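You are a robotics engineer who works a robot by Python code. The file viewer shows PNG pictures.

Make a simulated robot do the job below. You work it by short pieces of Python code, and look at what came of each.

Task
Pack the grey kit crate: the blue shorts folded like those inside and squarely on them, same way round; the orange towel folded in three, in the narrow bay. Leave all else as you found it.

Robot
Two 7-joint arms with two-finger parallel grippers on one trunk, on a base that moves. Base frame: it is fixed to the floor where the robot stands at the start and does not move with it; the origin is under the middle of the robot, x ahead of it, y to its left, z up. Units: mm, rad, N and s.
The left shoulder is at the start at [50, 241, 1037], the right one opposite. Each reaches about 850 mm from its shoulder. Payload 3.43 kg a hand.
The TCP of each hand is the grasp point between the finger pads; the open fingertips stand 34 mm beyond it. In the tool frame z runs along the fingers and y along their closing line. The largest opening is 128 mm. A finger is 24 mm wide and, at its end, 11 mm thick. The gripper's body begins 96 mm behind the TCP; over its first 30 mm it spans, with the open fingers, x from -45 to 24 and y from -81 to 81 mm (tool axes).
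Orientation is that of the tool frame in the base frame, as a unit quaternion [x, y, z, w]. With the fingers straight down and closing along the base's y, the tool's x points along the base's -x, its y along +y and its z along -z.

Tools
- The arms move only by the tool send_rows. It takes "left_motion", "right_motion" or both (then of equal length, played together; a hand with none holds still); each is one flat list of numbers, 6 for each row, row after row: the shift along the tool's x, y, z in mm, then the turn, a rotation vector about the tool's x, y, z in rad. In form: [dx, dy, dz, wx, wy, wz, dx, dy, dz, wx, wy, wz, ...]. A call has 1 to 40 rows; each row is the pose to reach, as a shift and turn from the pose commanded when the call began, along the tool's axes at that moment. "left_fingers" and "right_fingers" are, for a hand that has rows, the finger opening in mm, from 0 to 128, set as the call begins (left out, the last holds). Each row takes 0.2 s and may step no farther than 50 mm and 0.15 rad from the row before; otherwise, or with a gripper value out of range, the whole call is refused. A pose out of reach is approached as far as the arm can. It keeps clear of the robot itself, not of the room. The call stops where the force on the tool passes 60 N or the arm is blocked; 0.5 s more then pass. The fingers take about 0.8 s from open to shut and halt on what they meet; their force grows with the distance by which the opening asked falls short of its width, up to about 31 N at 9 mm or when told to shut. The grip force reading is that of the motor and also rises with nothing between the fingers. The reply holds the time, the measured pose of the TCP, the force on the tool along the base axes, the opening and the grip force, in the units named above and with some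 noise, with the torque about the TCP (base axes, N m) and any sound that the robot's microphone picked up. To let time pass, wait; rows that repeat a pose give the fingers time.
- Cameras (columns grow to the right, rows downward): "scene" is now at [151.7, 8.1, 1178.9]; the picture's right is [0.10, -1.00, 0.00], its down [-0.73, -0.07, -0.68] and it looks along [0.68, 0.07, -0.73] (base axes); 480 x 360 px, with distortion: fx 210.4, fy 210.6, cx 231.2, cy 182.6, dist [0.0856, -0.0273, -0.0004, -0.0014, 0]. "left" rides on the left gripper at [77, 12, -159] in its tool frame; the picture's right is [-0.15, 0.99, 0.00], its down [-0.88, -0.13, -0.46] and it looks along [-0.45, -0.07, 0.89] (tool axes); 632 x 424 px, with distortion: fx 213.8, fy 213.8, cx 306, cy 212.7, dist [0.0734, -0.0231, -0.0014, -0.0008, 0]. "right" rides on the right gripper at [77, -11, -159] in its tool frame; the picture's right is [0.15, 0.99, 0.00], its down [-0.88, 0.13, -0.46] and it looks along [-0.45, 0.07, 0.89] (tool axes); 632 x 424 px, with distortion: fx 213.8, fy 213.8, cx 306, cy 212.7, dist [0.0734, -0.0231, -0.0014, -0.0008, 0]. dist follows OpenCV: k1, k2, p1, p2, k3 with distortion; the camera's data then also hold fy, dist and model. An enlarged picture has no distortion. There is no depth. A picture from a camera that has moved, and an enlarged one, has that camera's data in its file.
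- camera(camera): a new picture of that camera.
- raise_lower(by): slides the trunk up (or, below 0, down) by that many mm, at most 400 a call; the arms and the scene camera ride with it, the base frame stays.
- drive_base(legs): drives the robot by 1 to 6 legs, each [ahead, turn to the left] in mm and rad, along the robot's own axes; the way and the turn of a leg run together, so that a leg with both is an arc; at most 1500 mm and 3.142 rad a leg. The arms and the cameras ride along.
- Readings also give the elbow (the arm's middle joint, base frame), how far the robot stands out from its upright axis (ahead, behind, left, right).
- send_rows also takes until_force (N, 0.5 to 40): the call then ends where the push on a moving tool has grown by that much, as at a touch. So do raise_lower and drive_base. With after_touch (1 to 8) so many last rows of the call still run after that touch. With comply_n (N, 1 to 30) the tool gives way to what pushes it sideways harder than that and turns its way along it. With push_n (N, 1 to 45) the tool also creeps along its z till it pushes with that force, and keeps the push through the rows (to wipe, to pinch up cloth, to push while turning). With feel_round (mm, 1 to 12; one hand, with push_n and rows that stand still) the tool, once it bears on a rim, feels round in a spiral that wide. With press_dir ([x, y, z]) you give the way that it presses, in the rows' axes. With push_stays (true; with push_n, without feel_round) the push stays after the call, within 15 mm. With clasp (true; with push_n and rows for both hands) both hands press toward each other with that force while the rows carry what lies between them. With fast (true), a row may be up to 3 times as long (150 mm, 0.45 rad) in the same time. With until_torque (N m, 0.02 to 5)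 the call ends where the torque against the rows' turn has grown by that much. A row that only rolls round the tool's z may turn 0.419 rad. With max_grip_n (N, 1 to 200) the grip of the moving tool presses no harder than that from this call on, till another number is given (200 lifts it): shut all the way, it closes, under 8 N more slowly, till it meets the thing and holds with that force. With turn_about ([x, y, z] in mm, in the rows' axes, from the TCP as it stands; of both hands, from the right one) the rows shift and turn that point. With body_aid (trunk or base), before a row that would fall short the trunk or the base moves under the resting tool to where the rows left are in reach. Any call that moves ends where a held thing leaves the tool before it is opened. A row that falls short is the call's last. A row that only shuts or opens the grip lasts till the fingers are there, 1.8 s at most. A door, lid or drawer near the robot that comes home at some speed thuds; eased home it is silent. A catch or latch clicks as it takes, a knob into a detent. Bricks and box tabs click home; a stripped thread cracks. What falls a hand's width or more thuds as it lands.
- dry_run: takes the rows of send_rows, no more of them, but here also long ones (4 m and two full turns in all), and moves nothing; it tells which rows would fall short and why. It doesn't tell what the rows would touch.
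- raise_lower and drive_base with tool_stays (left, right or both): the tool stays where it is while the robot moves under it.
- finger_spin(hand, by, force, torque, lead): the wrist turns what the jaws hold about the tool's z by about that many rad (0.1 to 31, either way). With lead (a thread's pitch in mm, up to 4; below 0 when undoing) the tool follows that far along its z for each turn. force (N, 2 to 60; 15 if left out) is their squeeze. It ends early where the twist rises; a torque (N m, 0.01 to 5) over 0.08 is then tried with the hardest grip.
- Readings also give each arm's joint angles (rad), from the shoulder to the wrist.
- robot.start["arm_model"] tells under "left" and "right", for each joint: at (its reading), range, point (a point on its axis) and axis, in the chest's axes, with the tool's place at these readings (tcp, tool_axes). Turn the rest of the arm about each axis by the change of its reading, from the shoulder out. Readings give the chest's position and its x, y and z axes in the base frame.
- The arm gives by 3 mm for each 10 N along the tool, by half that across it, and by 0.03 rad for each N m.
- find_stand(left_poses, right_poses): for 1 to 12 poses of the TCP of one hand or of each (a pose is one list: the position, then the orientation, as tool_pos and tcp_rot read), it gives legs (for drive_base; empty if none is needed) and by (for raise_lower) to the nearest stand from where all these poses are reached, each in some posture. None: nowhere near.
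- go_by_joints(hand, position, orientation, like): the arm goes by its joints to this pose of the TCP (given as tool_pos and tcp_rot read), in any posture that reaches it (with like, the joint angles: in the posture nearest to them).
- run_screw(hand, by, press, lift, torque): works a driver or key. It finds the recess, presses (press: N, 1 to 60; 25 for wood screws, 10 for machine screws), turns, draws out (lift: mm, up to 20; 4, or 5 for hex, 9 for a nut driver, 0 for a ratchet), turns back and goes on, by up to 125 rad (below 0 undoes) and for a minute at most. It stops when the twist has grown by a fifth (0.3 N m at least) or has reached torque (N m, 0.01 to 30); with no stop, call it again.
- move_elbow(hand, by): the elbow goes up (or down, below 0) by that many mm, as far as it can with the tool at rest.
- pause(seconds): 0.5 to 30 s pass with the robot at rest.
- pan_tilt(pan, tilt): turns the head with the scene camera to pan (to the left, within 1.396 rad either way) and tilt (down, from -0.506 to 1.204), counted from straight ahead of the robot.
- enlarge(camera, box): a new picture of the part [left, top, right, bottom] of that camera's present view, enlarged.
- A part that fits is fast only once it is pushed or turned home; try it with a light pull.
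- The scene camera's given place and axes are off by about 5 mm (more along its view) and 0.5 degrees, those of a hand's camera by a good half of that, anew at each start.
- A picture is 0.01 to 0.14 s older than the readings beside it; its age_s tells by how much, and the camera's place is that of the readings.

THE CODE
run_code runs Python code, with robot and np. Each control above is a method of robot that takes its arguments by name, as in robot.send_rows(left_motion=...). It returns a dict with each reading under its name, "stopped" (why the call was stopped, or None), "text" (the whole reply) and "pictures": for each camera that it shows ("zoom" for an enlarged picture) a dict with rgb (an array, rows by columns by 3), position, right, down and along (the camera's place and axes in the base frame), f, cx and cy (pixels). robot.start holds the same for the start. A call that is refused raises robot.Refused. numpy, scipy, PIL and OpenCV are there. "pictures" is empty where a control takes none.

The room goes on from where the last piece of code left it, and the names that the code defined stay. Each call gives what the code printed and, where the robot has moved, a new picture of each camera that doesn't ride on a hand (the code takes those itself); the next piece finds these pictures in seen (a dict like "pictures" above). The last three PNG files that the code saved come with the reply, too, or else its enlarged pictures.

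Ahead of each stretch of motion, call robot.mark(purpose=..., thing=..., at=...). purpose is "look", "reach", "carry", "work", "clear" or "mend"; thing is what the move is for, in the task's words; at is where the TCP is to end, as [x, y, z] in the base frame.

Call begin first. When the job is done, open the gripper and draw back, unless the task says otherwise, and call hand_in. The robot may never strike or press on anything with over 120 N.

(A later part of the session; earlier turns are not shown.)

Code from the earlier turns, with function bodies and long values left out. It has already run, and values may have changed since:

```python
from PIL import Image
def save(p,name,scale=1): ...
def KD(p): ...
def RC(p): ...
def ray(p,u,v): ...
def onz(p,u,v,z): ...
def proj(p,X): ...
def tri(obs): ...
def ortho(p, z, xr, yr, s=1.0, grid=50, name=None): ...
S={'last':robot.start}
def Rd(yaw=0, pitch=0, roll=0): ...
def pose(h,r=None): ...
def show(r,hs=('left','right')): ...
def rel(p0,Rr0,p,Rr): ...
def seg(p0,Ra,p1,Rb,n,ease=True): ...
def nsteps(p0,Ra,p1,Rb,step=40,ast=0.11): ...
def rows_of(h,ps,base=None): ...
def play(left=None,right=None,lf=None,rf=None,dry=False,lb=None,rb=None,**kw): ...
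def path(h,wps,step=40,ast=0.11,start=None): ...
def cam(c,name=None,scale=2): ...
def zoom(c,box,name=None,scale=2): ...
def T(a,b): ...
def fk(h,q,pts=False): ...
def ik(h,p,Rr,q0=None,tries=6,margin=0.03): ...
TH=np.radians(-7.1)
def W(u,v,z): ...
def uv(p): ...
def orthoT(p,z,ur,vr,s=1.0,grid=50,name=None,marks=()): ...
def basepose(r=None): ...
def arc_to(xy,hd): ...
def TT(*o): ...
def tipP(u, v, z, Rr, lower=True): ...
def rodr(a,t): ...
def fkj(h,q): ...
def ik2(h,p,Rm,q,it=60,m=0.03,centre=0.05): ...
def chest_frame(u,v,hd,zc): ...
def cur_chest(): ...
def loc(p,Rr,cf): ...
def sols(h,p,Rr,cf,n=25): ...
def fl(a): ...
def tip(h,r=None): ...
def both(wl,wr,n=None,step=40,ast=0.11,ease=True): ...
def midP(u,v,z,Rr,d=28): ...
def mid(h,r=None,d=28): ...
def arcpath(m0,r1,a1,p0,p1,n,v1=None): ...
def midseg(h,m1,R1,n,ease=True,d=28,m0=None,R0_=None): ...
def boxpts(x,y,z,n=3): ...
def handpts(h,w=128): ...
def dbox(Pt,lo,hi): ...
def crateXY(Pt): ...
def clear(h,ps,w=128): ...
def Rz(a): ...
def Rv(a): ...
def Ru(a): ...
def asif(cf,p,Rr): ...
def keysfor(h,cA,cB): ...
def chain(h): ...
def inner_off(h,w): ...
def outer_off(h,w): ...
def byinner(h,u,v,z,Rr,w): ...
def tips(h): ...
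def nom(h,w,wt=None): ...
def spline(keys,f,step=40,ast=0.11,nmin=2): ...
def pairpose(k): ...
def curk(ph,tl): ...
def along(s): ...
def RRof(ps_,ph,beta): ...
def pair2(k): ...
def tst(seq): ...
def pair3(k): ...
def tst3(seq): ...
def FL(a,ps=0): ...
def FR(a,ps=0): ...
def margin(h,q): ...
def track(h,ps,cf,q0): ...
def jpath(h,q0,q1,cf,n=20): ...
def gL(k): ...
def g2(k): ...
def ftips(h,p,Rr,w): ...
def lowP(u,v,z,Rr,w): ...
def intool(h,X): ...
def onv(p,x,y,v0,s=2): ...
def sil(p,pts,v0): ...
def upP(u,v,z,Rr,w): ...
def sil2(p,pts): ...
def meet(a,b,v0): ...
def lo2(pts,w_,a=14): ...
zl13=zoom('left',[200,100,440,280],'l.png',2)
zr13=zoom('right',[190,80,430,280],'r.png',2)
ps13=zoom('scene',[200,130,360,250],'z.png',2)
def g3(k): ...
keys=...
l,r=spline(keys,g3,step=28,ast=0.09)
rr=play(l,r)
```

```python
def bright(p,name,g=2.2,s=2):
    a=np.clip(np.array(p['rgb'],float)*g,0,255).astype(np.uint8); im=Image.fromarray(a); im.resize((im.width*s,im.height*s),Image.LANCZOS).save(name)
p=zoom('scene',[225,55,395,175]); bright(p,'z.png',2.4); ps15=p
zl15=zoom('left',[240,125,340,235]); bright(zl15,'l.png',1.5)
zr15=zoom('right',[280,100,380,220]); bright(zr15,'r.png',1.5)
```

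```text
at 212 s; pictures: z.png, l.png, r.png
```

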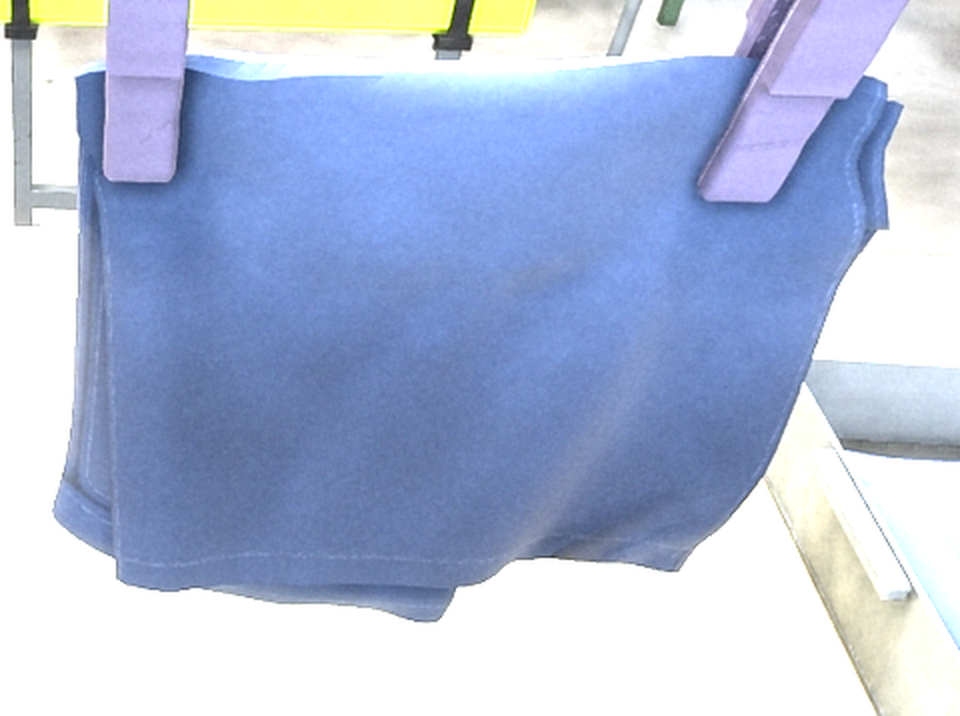

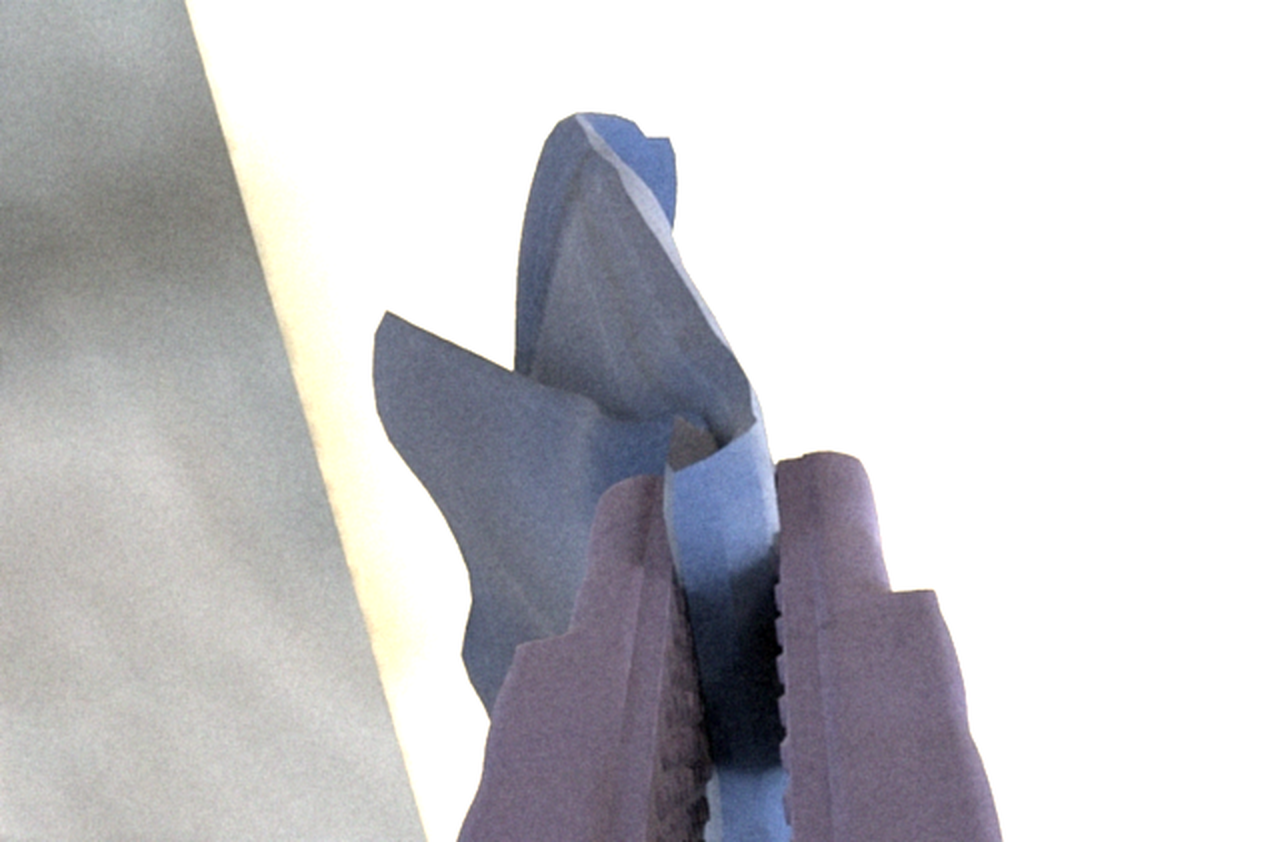

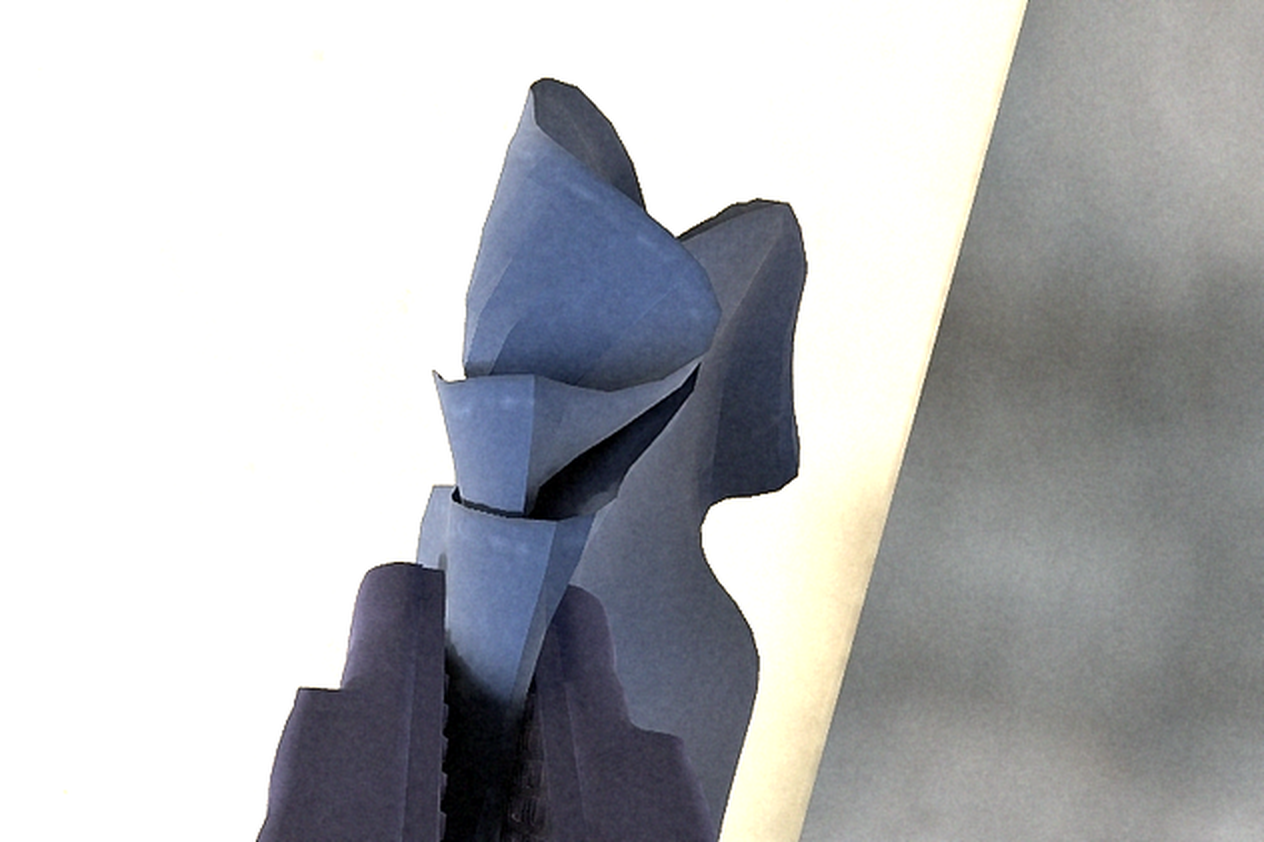

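```python
print('leg inner hem corner',TT((zl15,387,313,2),(ps15,118,577,2)))
print('waist left corner',TT((zl15,580,113,2),(ps15,55,515,2)))
print('leg inner mid',TT((zl15,590,398,2),(ps15,108,270,2)))
print('leg outer hem a',TT((zr15,797,478,2),(ps15,678,571,2)))
print('leg outer hem b',TT((zr15,790,203,2),(ps15,678,571,2)))
print('leg outer edge',TT((zr15,790,203,2),(ps15,735,515,2)))
print('hem notch',TT((zr15,702,525,2),(ps15,530,558,2)), TT((zr15,757,660,2),(ps15,480,583,2)))
print(mid('left'),mid('right'))
```

```text
leg inner hem corner (array([459.2, 310.5, 970.1]), [2.5, 2.5])
waist left corner (array([509.3, 342.4, 965.7]), [2.8, 2.8])
leg inner mid (array([ 474.6,  322.8, 1107.3]), [1.2, 1.2])
leg outer hem a (array([ 450.7,   91.6, 1004.5]), [15.0, 15.0])
leg outer hem b (array([478.6,  56.5, 971.3]), [2.6, 2.6])
leg outer edge (array([ 473.2,   51. , 1008.7]), [0.7, 0.7])
hem notch (array([479.9, 126.1, 975.2]), [0.2, 0.2]) (array([459.1, 153.5, 977. ]), [1.5, 1.5])
[ 483.1  312.7 1150.1] [ 489.   104.9 1147.3]
at 212 s; pictures: none, as the robot has not moved
```

```python
robot.mark(purpose='look',thing='grey kit crate',at=[float(x) for x in pose('left')[0]])
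rr=show(robot.pan_tilt(pan=-1.0,tilt=0.7),())
p=cam('scene','s.png',2)
```

```text
t 213.7 stopped None
at 214 s; pictures: scene, s.png
```

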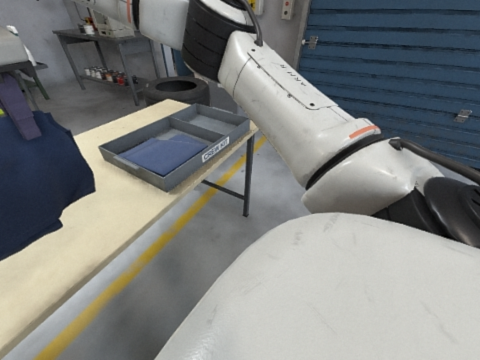

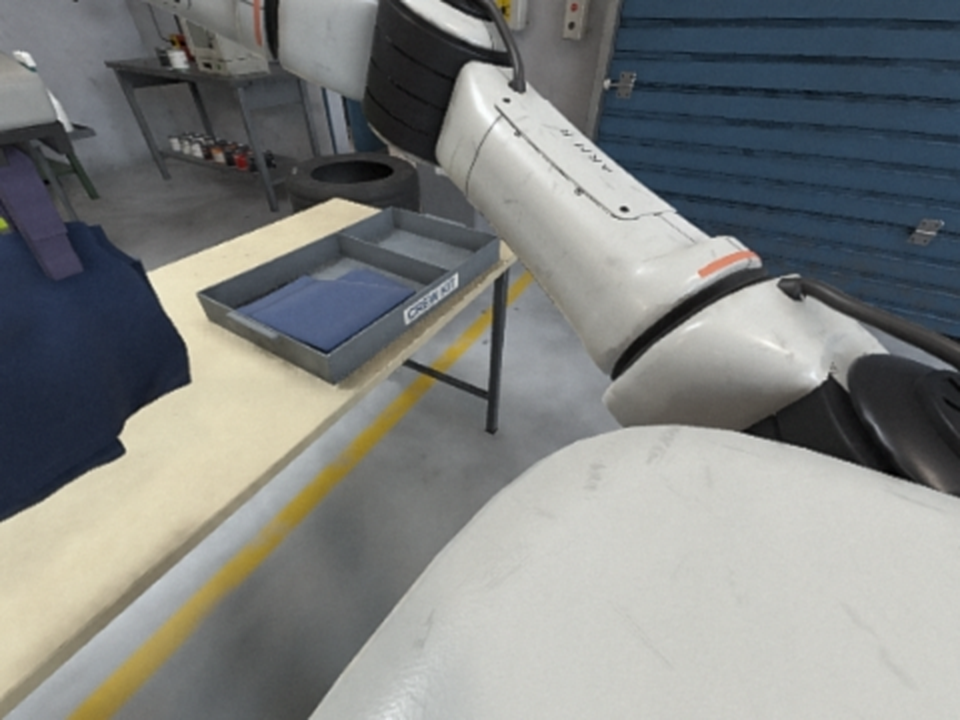

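```python
lay=[(770,-309,1100,70,-2),(770,-309,1014,68,-2),(740,-309,1006,66,-2),(690,-309,996,63,-2),(640,-309,936,58,-2),(590,-309,870,52,-2),(568,-309,853,48,-2),(520,-309,906,50,-2),(520,-309,960,60,-2)]
for ub in (40,80,120):
  for vb in (-240,-300):
    cf=chest_frame(ub+3,vb,-2,1187); o_=[]
    for i,h in enumerate(('left','right')):
        w_,mm,o=track(h,[g3(k)[i] for k in lay],cf,S['last'][h+'_joint angles'])
        q4=[q[3] for q,el in o]; o_.append((round(w_,1),round(mm,2),round(min(q4),2),round(max(q4),2)))
    print(ub,vb,o_)
```

```text
40 -240 [(np.float64(32.4), np.float64(0.03), np.float64(0.07), np.float64(2.13)), (np.float64(223.9), np.float64(0.03), np.float64(0.06), np.float64(0.06))]
40 -300 [(np.float64(22.1), np.float64(0.19), np.float64(0.22), np.float64(2.26)), (np.float64(57.3), np.float64(0.29), np.float64(0.37), np.float64(2.22))]
80 -240 [(np.float64(0.0), np.float64(0.27), np.float64(0.53), np.float64(2.24)), (np.float64(0.0), np.float64(0.08), np.float64(0.77), np.float64(2.44))]
80 -300 [(np.float64(0.0), np.float64(0.14), np.float64(0.76), np.float64(2.38)), (np.float64(0.0), np.float64(0.17), np.float64(0.65), np.float64(2.35))]
120 -240 [(np.float64(0.0), np.float64(0.17), np.float64(0.93), np.float64(2.34)), (np.float64(17.9), np.float64(0.03), np.float64(1.09), np.float64(2.48))]
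120 -300 [(np.float64(0.8), np.float64(0.03), np.float64(1.07), np.float64(2.48)), (np.float64(0.0), np.float64(0.05), np.float64(1.01), np.float64(2.46))]
at 214 s; pictures: none, as the robot has not moved
```

```python
def sim_legs(legs,b=None):
    x,y,h=basepose() if b is None else b
    for s,t in legs:
        if abs(t)<1e-6: x+=s*np.cos(h); y+=s*np.sin(h)
        else: r_=s/t; x+=r_*(np.sin(h+t)-np.sin(h)); y+=-r_*(np.cos(h+t)-np.cos(h)); h+=t
    return np.array([x,y,h])
from scipy.optimize import fsolve
def slegs(u,v,hd,arc=70,g=(-1.3,550)):
    T=W(u,v,0); H=TH+np.radians(hd); h0=basepose()[2]
    f=lambda x:[[arc,x[0]],[x[1],0],[arc,H-h0-x[0]]]
    x=fsolve(lambda x:sim_legs(f(x))[:2]-T[:2],g); return [[float(a),float(b)] for a,b in f(x)]
legs=slegs(85,-280,-2); print(legs)
robot.mark(purpose='carry',thing='blue shorts',at=[float(x) for x in g3((770,-309,1100,70,-2))[0][0]])
rr=show(robot.pan_tilt(pan=0.0,tilt=0.8),())
rr=show(robot.drive_base(legs=legs))
print(uv(np.r_[basepose()[:2],0]),np.degrees(basepose()[2]-TH),mid('left'),mid('right'))
pc=zoom('scene',[140,50,400,260],'z.png',2)
plc=cam('left','l.png',2); prc=cam('right','r.png',2)
```

```text
[[70.0, -1.320645148941206], [518.681008186834, 0.0], [70.0, 1.312820187009722]]
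t 215.3 stopped None
t 224.9 stopped None
  left [658.1, -360.1, 1176.2] [0.741, 0.653, 0.103, 0.117] F [0.5, 2.6, -2.6] w 9.7 g 22.8 elb [428.0, -120.0, 1289.0]
  right [637.3, -567.1, 1174.0] [-0.652, 0.742, -0.115, 0.1] F [-0.9, -0.2, -1.7] w 8.2 g 25.1 elb [316.0, -685.0, 1293.0]
[  93.4 -277.     0. ] -1.551662706475431 [ 706.2 -276.  1149.6] [ 710.9 -484.1 1147.3]
at 226 s; pictures: scene, z.png, l.png, r.png
```

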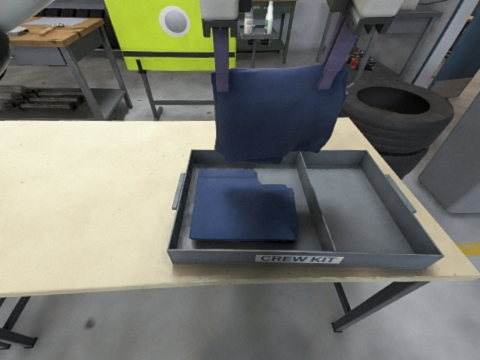

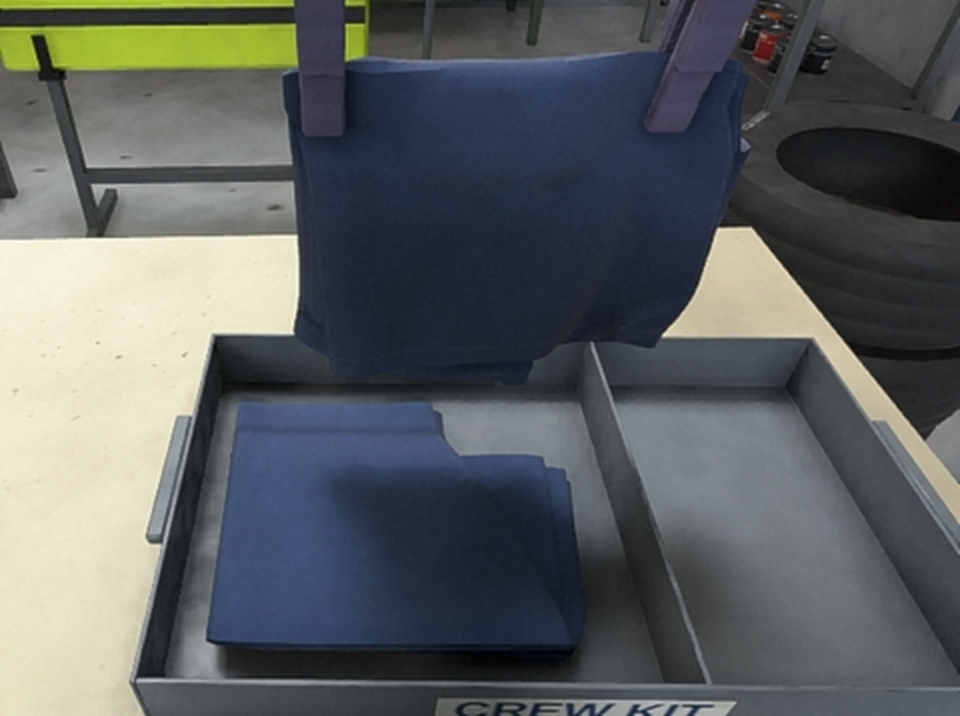

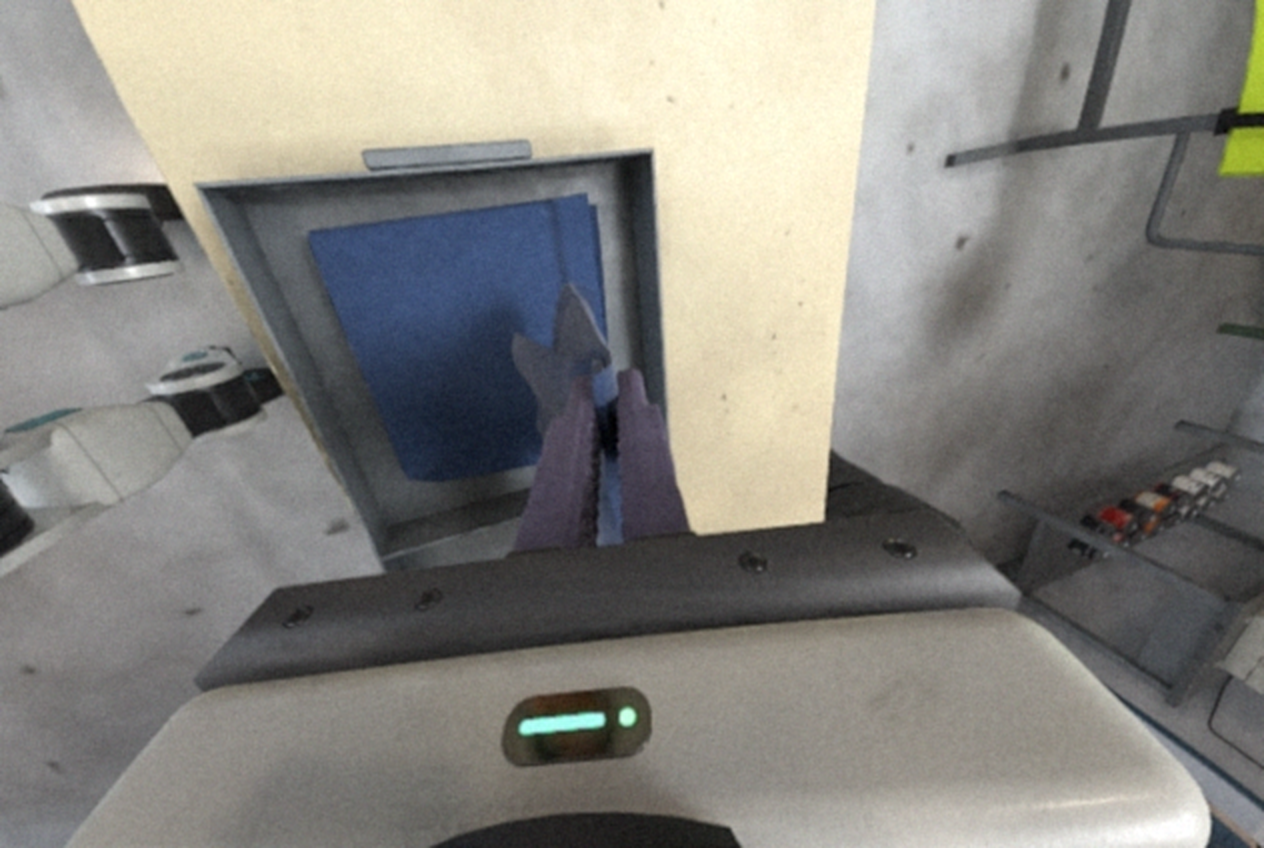

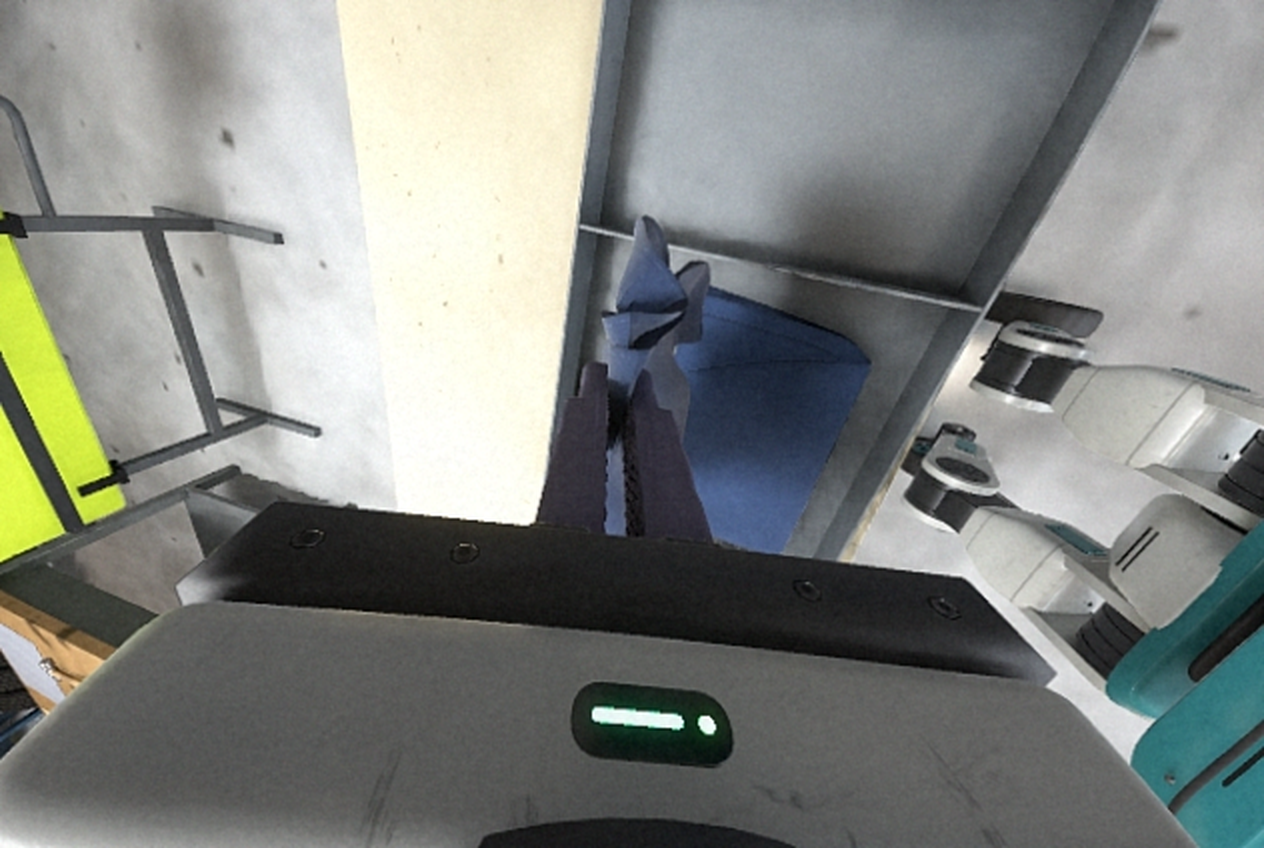

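```python
print('fold L',TT((pc,208,638,2),(plc,310,233,2)))
print('waist L',TT((pc,239,402,2),(plc,586,194,2)))
print('fold R',TT((pc,575,645,2),(prc,869,364,2)))
print('crate NL',TT((pc,133,682,2),(plc,197,185,2)),'FL',TT((pc,214,335,2),(plc,652,150,2)))
print('div N',TT((pc,711,685,2),(prc,982,309,2),(plc,383,560,2)),'F',TT((pc,591,343,2),(prc,581,226,2)))
pc2=zoom('scene',[160,140,450,280])
orthoT(pc2,836,(460,880),(-800,-120),1.6,50,'o.png')
zlc=zoom('left',[130,70,340,260]); bright(zlc,'l.png',1.4)
```

```text
fold L (array([ 534.4, -181.7,  831.6]), [5.3, 5.3])
waist L (array([ 793.7, -184.1,  837.5]), [4.0, 4.0])
fold R (array([ 522.4, -452.3,  828.8]), [1.9, 1.9])
crate NL (array([ 483.5, -141.1,  863.9]), [5.2, 5.2]) FL (array([ 855.1, -158.2,  874.5]), [4.2, 4.2])
div N (array([ 471.9, -525.5,  866.3]), [3.1, 3.2, 4.5]) F (array([ 840.5, -537.5,  867.4]), [1.5, 1.5])
at 226 s; pictures: o.png, l.png
```

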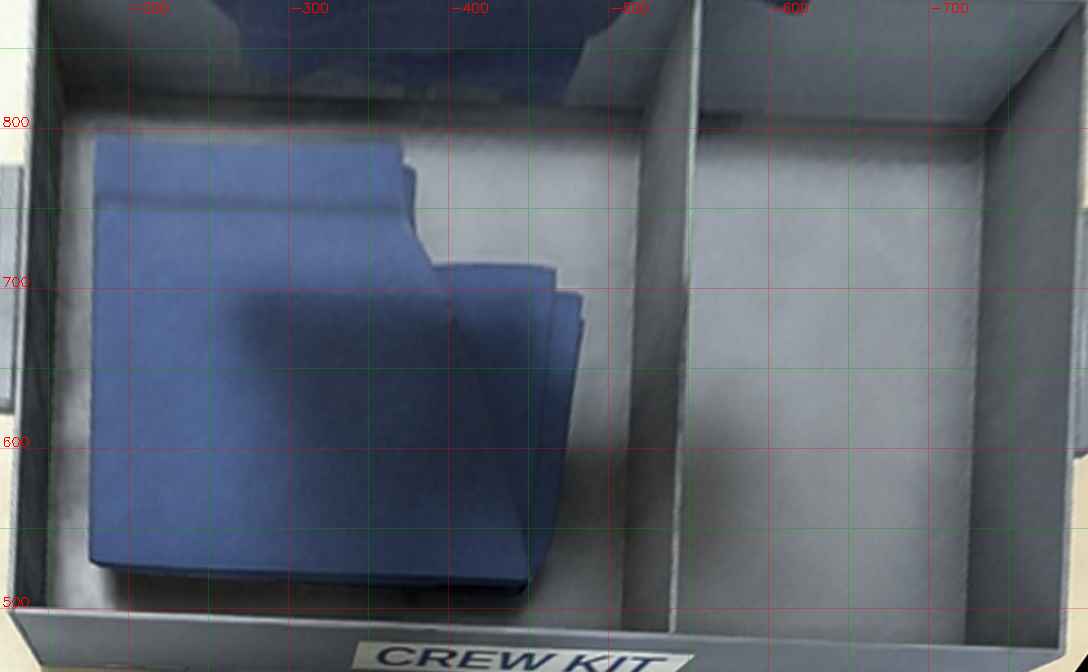

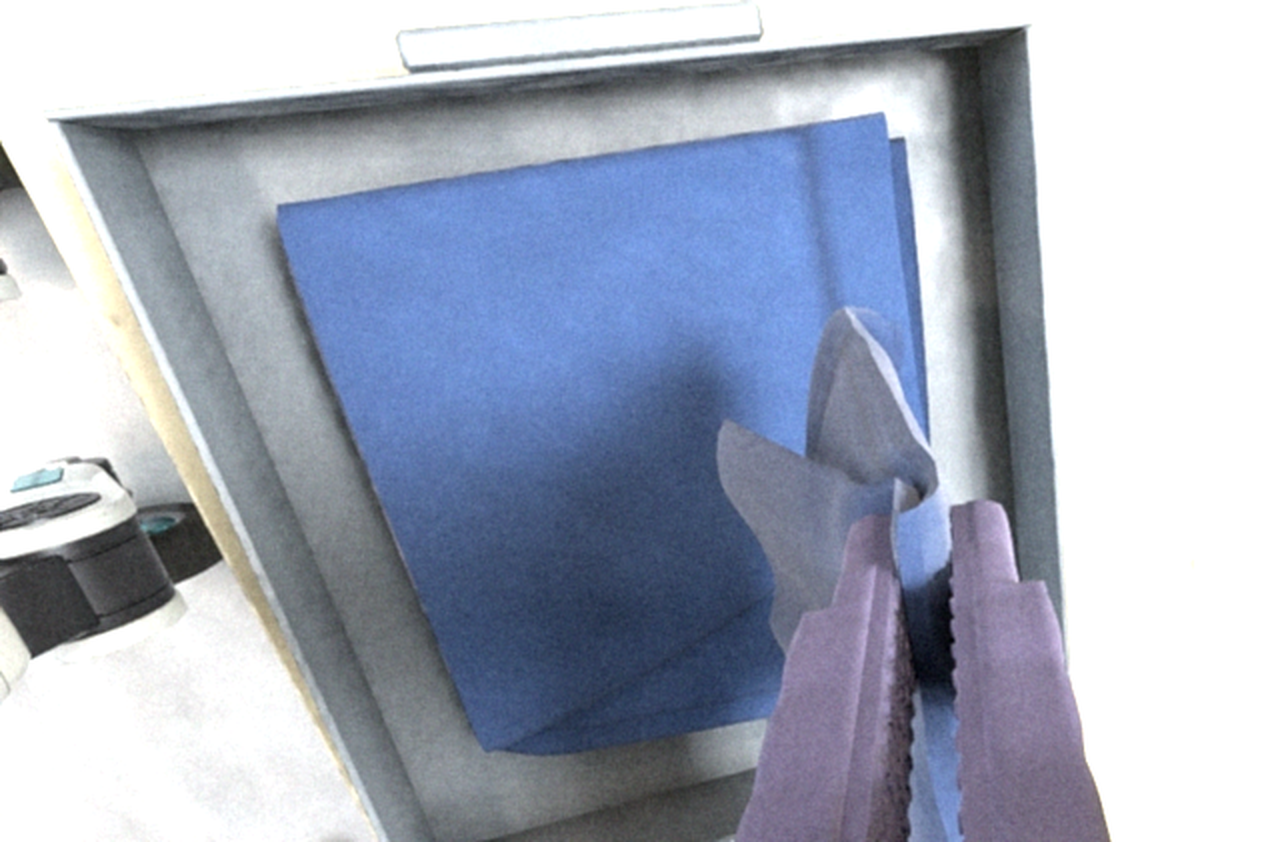

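```python
A=np.array([(381,334),(625,343),(645,158),(374,66),(563,32)],float); B=np.array([(534,-182),(794,-183),(790,-374),(523,-451),(714,-467)],float)
ca,cb=A.mean(0),B.mean(0); H=(A-ca).T@(B-cb); th=np.arctan2(H[0,1]-H[1,0],H[0,0]+H[1,1]); R2=np.array([[np.cos(th),-np.sin(th)],[np.sin(th),np.cos(th)]])
print(np.degrees(th),'centre',R2@(np.array([408.3,207.8])-ca)+cb); print(((A-ca)@R2.T+cb-B).round())
ml,mr=mid('left'),mid('right'); c0=(ml+mr)/2
PS=-2.0; uf,vf=563,-307
def vv(u): return vf+(u-uf)*np.tan(np.radians(-2.0))*0.6
k1=[(*c0,72,0.6),(745,-335,1125,71,-1),(768,vv(768),1075,70,PS),(770,vv(770),1040,69,PS)]
l,r=spline(k1,g3,step=22,ast=0.08); print(len(l))
d=play(l,r,dry=True)
k2=[(770,vv(770),1040,69,PS),(768,vv(768),1014,68,PS),(758,vv(758),1007,68,PS),(735,vv(735),1005,67,PS),(710,vv(710),1004,66,PS),(690,vv(690),995,64,PS),(665,vv(665),970,61,PS),(638,vv(638),935,58,PS),(610,vv(610),897,54,PS),(585,vv(585),868,50,PS),(uf,vf,854,47,PS)]
l2,r2=spline(k2,g3,step=22,ast=0.08); print(len(l2))
clear('left',l2,12); clear('right',r2,12); d=play(l+l2,r+r2,dry=True)
```

```text
-2.1532382180841205 centre [ 562.57 -306.11]
[[  6.   3.]
 [-10.   4.]
 [  7.   9.]
 [ -0.   4.]
 [ -3. -21.]]
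9
every row is in reach
17
left clear (table,crate) {'cam': (177, 118), 'body': (91, 58), 'wrist': (168, 127), 'fing': (38, 15)}
right clear (table,crate) {'cam': (177, 118), 'body': (91, 58), 'wrist': (170, 127), 'fing': (38, 16)}
every row is in reach
at 226 s; pictures: scene
```

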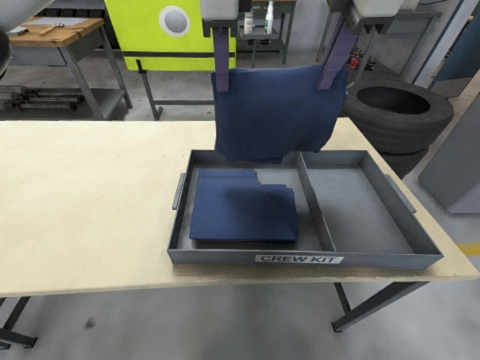

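```python
k1=[(*c0,72,0.6),(760,-335,1128,70,-1),(792,vv(792),1085,67,PS),(790,vv(790),1052,67,PS),(782,vv(782),1032,67,PS)]
l,r=spline(k1,g3,step=20,ast=0.08); print(len(l))
d=play(l,r,dry=True)
assert 'every row' in d['text']
robot.mark(purpose='carry',thing='blue shorts',at=[float(x) for x in g3((uf,vf,854,47,PS))[0][0]])
rr=play(l,r)
print(mid('left'),mid('right'))
pd=zoom('scene',[170,70,360,230]); bright(pd,'z.png',1.8)
zld=zoom('left',[200,90,380,260]); bright(zld,'l.png',1.5)
zrd=zoom('right',[250,70,430,260]); bright(zrd,'r.png',1.5)
```

```text
12
every row is in reach
t 230.0 stopped None
  left [741.8, -301.0, 1058.4] [0.744, 0.638, 0.13, 0.153] F [-0.7, 0.9, -0.8] w 9.7 g 23.2 elb [451.0, -67.9, 1222.0]
  right [710.6, -507.0, 1058.7] [-0.637, 0.745, -0.15, 0.128] F [-1.3, -0.5, 0.2] w 8.2 g 24.6 elb [357.0, -634.0, 1241.0]
   ["left joints allow a turn about the tool's z of: [2.094, -4.014]", "right joints allow a turn about the tool's z of: [3.84, -2.094]"]
[ 784.3 -207.4 1032.7] [ 778.6 -415.6 1032.9]
at 231 s; pictures: scene, z.png, l.png, r.png
```

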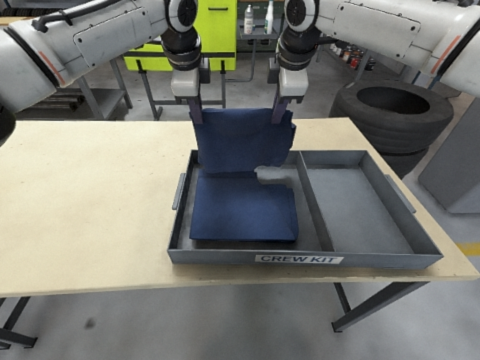

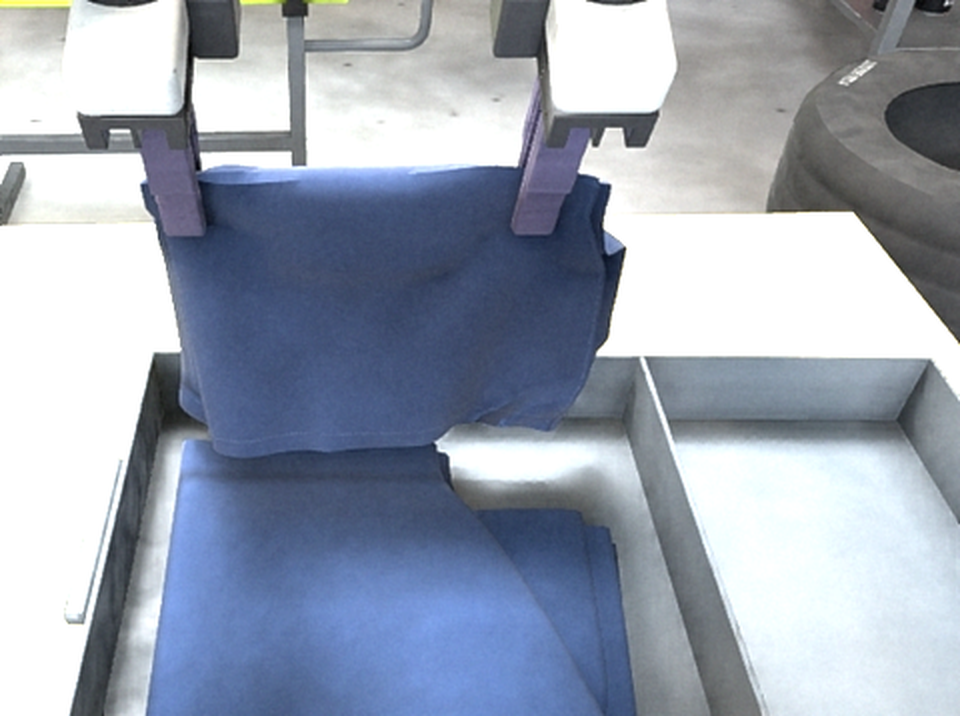

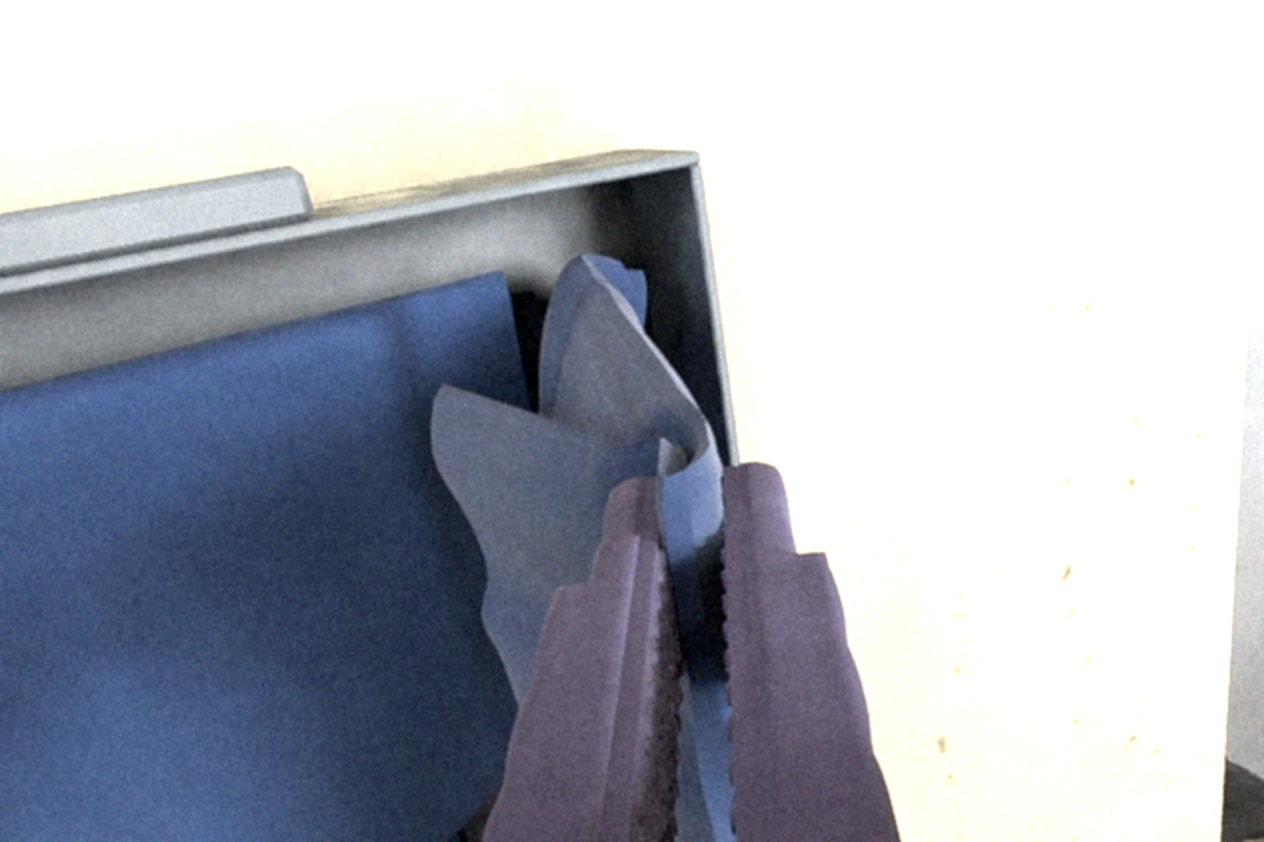

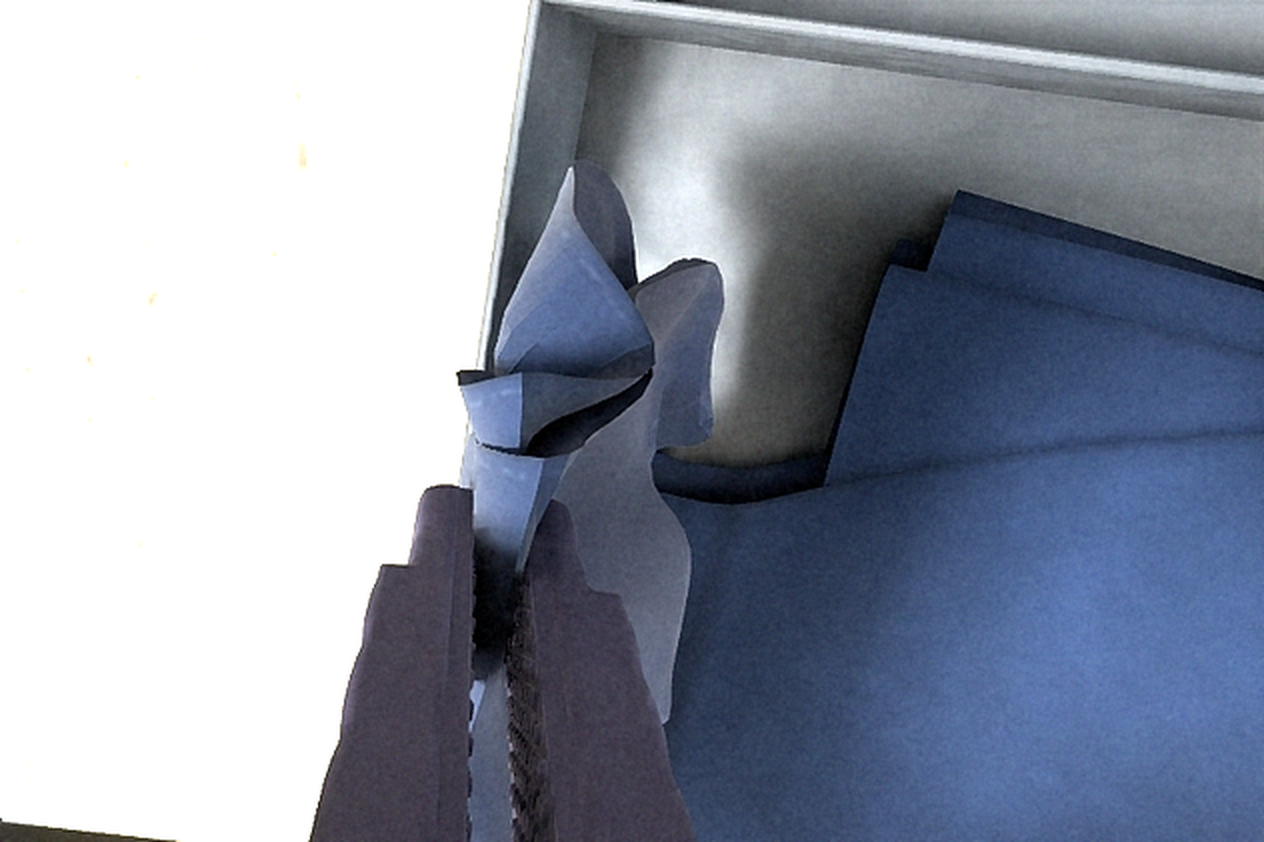

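```python
print('leg inner hem corner',TT((zld,444,385,2),(pd,216,453,2)))
print('waist left corner',TT((zld,585,256,2),(pd,180,405,2)))
print('leg outer hem',TT((zrd,712,262,2),(pd,555,430,2)))
print('notch',TT((zrd,655,470,2),(pd,470,424,2)),TT((zrd,688,550,2),(pd,420,446,2)))
print('sample waist L',TT((zld,500,271,2),(pd,185,441,2)))
print('sample hem',TT((zrd,890,264,2),(pd,581,512,2)),TT((zrd,827,486,2),(pd,478,510,2)))
```

```text
leg inner hem corner (array([ 765.3, -210. ,  850.9]), [3.4, 3.4])
waist left corner (array([ 820.6, -180.4,  851.7]), [4.6, 4.6])
leg outer hem (array([ 776.6, -462. ,  853.8]), [3.0, 3.0])
notch (array([ 777.8, -393.6,  862.6]), [1.3, 1.3]) (array([ 763.2, -359.2,  852.1]), [2.6, 2.6])
sample waist L (array([ 796.1, -182.7,  835.1]), [2.8, 2.8])
sample hem (array([ 719.4, -471.3,  826.6]), [0.4, 0.4]) (array([ 718.4, -394.3,  832.9]), [1.8, 1.8])
at 231 s; pictures: none, as the robot has not moved
```

```python
c0=(mid('left')+mid('right'))/2
k2=[(*c0,67,PS),(778,vv(778),1019,67,PS),(767,vv(767),1011,67,PS),(745,vv(745),1010,66,PS),(722,vv(722),1009,65,PS),(700,vv(700),1002,63,PS),(684,vv(684),988,62,PS)]
l,r=spline(k2,g3,step=14,ast=0.08); print(len(l))
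d=play(l,r,dry=True)
assert 'every row' in d['text']
rr=play(l,r)
print(mid('left'),mid('right'))
pe=zoom('scene',[170,90,360,250]); bright(pe,'z.png',1.8)
zle=zoom('left',[220,80,420,260]); bright(zle,'l.png',1.5)
zre=zoom('right',[220,70,420,260]); bright(zre,'r.png',1.5)
```

```text
11
every row is in reach
t 233.5 stopped None
  left [642.8, -286.7, 1012.8] [0.741, 0.628, 0.156, 0.181] F [-0.1, 2.0, -0.5] w 9.7 g 22.8 elb [446.0, 17.0, 1195.0]
  right [611.6, -491.5, 1012.2] [-0.628, 0.739, -0.186, 0.158] F [-2.2, -0.3, -0.9] w 8.2 g 24.6 elb [317.9, -711.0, 1227.0]
   ["left joints allow a turn about the tool's z of: [2.618, -4.014]", "right joints allow a turn about the tool's z of: [4.014, -2.618]"]
[ 686.3 -205.5  988. ] [ 680.9 -412.6  987.5]
at 234 s; pictures: scene, z.png, l.png, r.png
```

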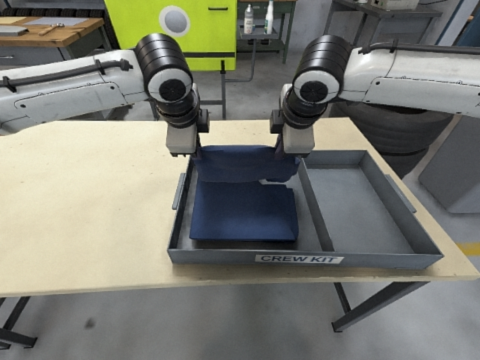

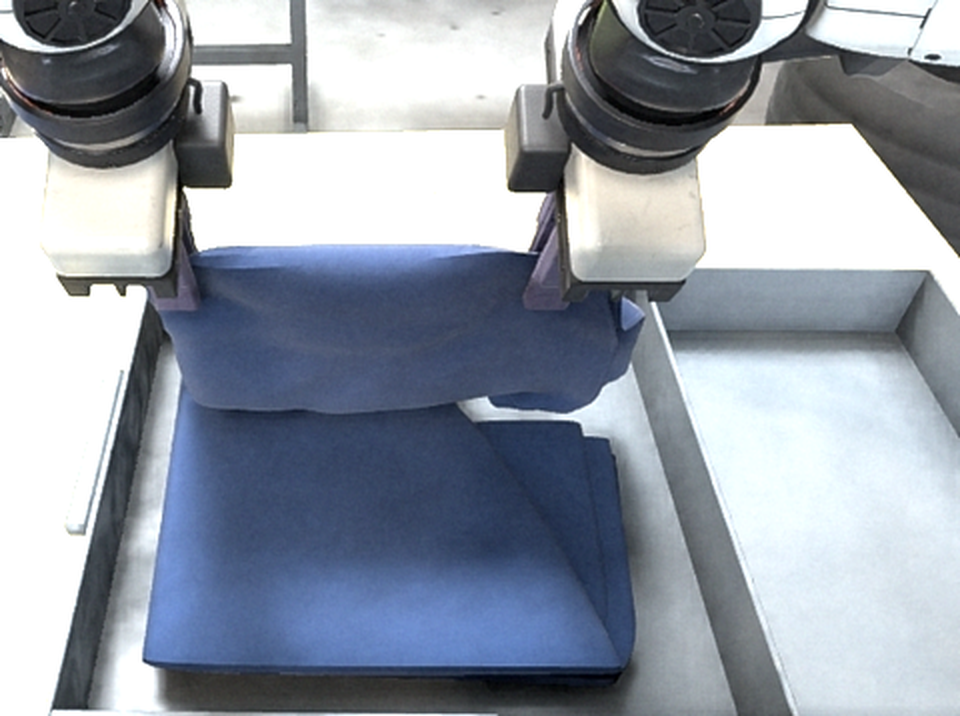

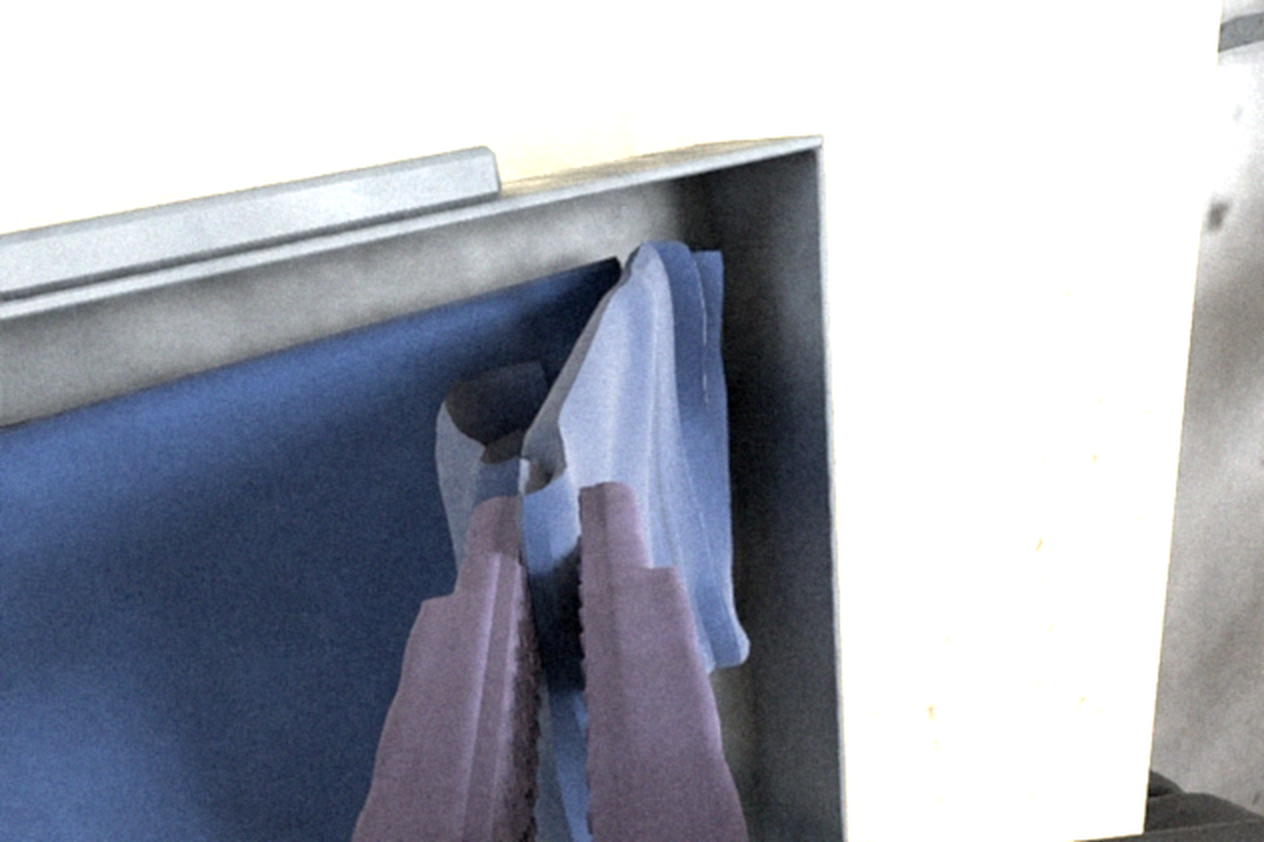

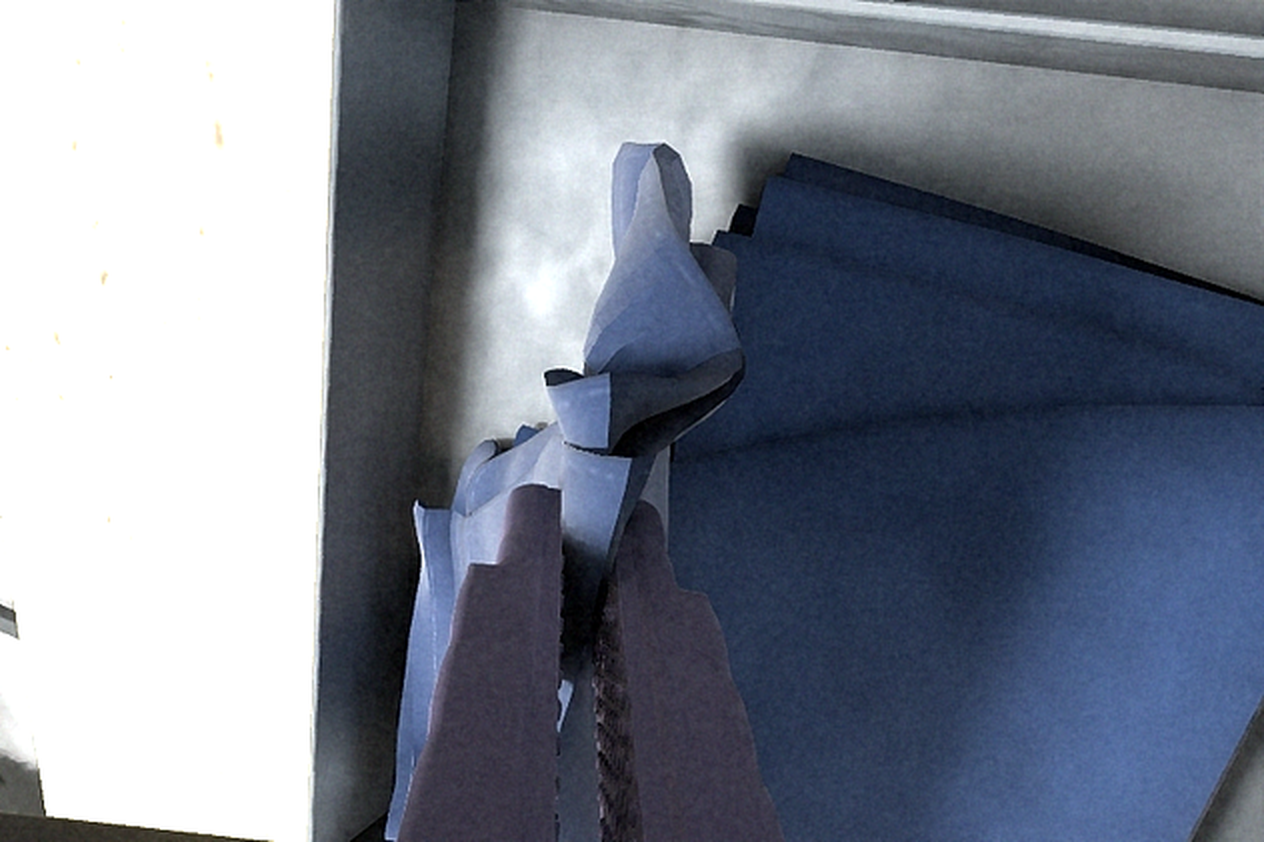

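```python
c0=(mid('left')+mid('right'))/2
k3=[(*c0,62,PS),(662,vv(662),966,60,PS),(638,vv(638),937,57,PS),(612,vv(612),904,53,PS),(586,vv(586),875,49,PS),(uf+1,vf,858,46,PS)]
l,r=spline(k3,g3,step=16,ast=0.08); print(len(l))
clear('left',l,12); clear('right',r,12)
d=play(l,r,dry=True)
assert 'every row' in d['text']
rr=play(l,r)
print(mid('left'),mid('right'))
pf=zoom('scene',[160,130,340,280]); bright(pf,'z.png',1.6)
zlf=zoom('left',[200,60,440,270]); bright(zlf,'l.png',1.4)
zrf=zoom('right',[190,50,430,270]); bright(zrf,'r.png',1.4)
```

```text
14
left clear (table,crate) {'cam': (179, 120), 'body': (92, 61), 'wrist': (170, 129), 'fing': (42, 18)}
right clear (table,crate) {'cam': (179, 120), 'body': (93, 60), 'wrist': (171, 129), 'fing': (42, 18)}
every row is in reach
t 237.5 stopped None
  left [518.5, -268.7, 878.5] [0.703, 0.602, 0.244, 0.288] F [1.6, 1.0, 2.1] w 9.9 g 23.8 elb [426.0, 44.0, 1103.0]
  right [488.4, -474.9, 879.4] [-0.601, 0.705, -0.284, 0.245] F [-0.2, -0.8, 2.3] w 8.4 g 25.9 elb [297.0, -735.0, 1140.0]
   ["left joints allow a turn about the tool's z of: [4.014, -4.014]", "right joints allow a turn about the tool's z of: [4.189, -3.84]"]
[ 567.3 -203.3  858.5] [ 562.8 -411.5  859.3]
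at 237 s; pictures: scene, z.png, l.png, r.png
```

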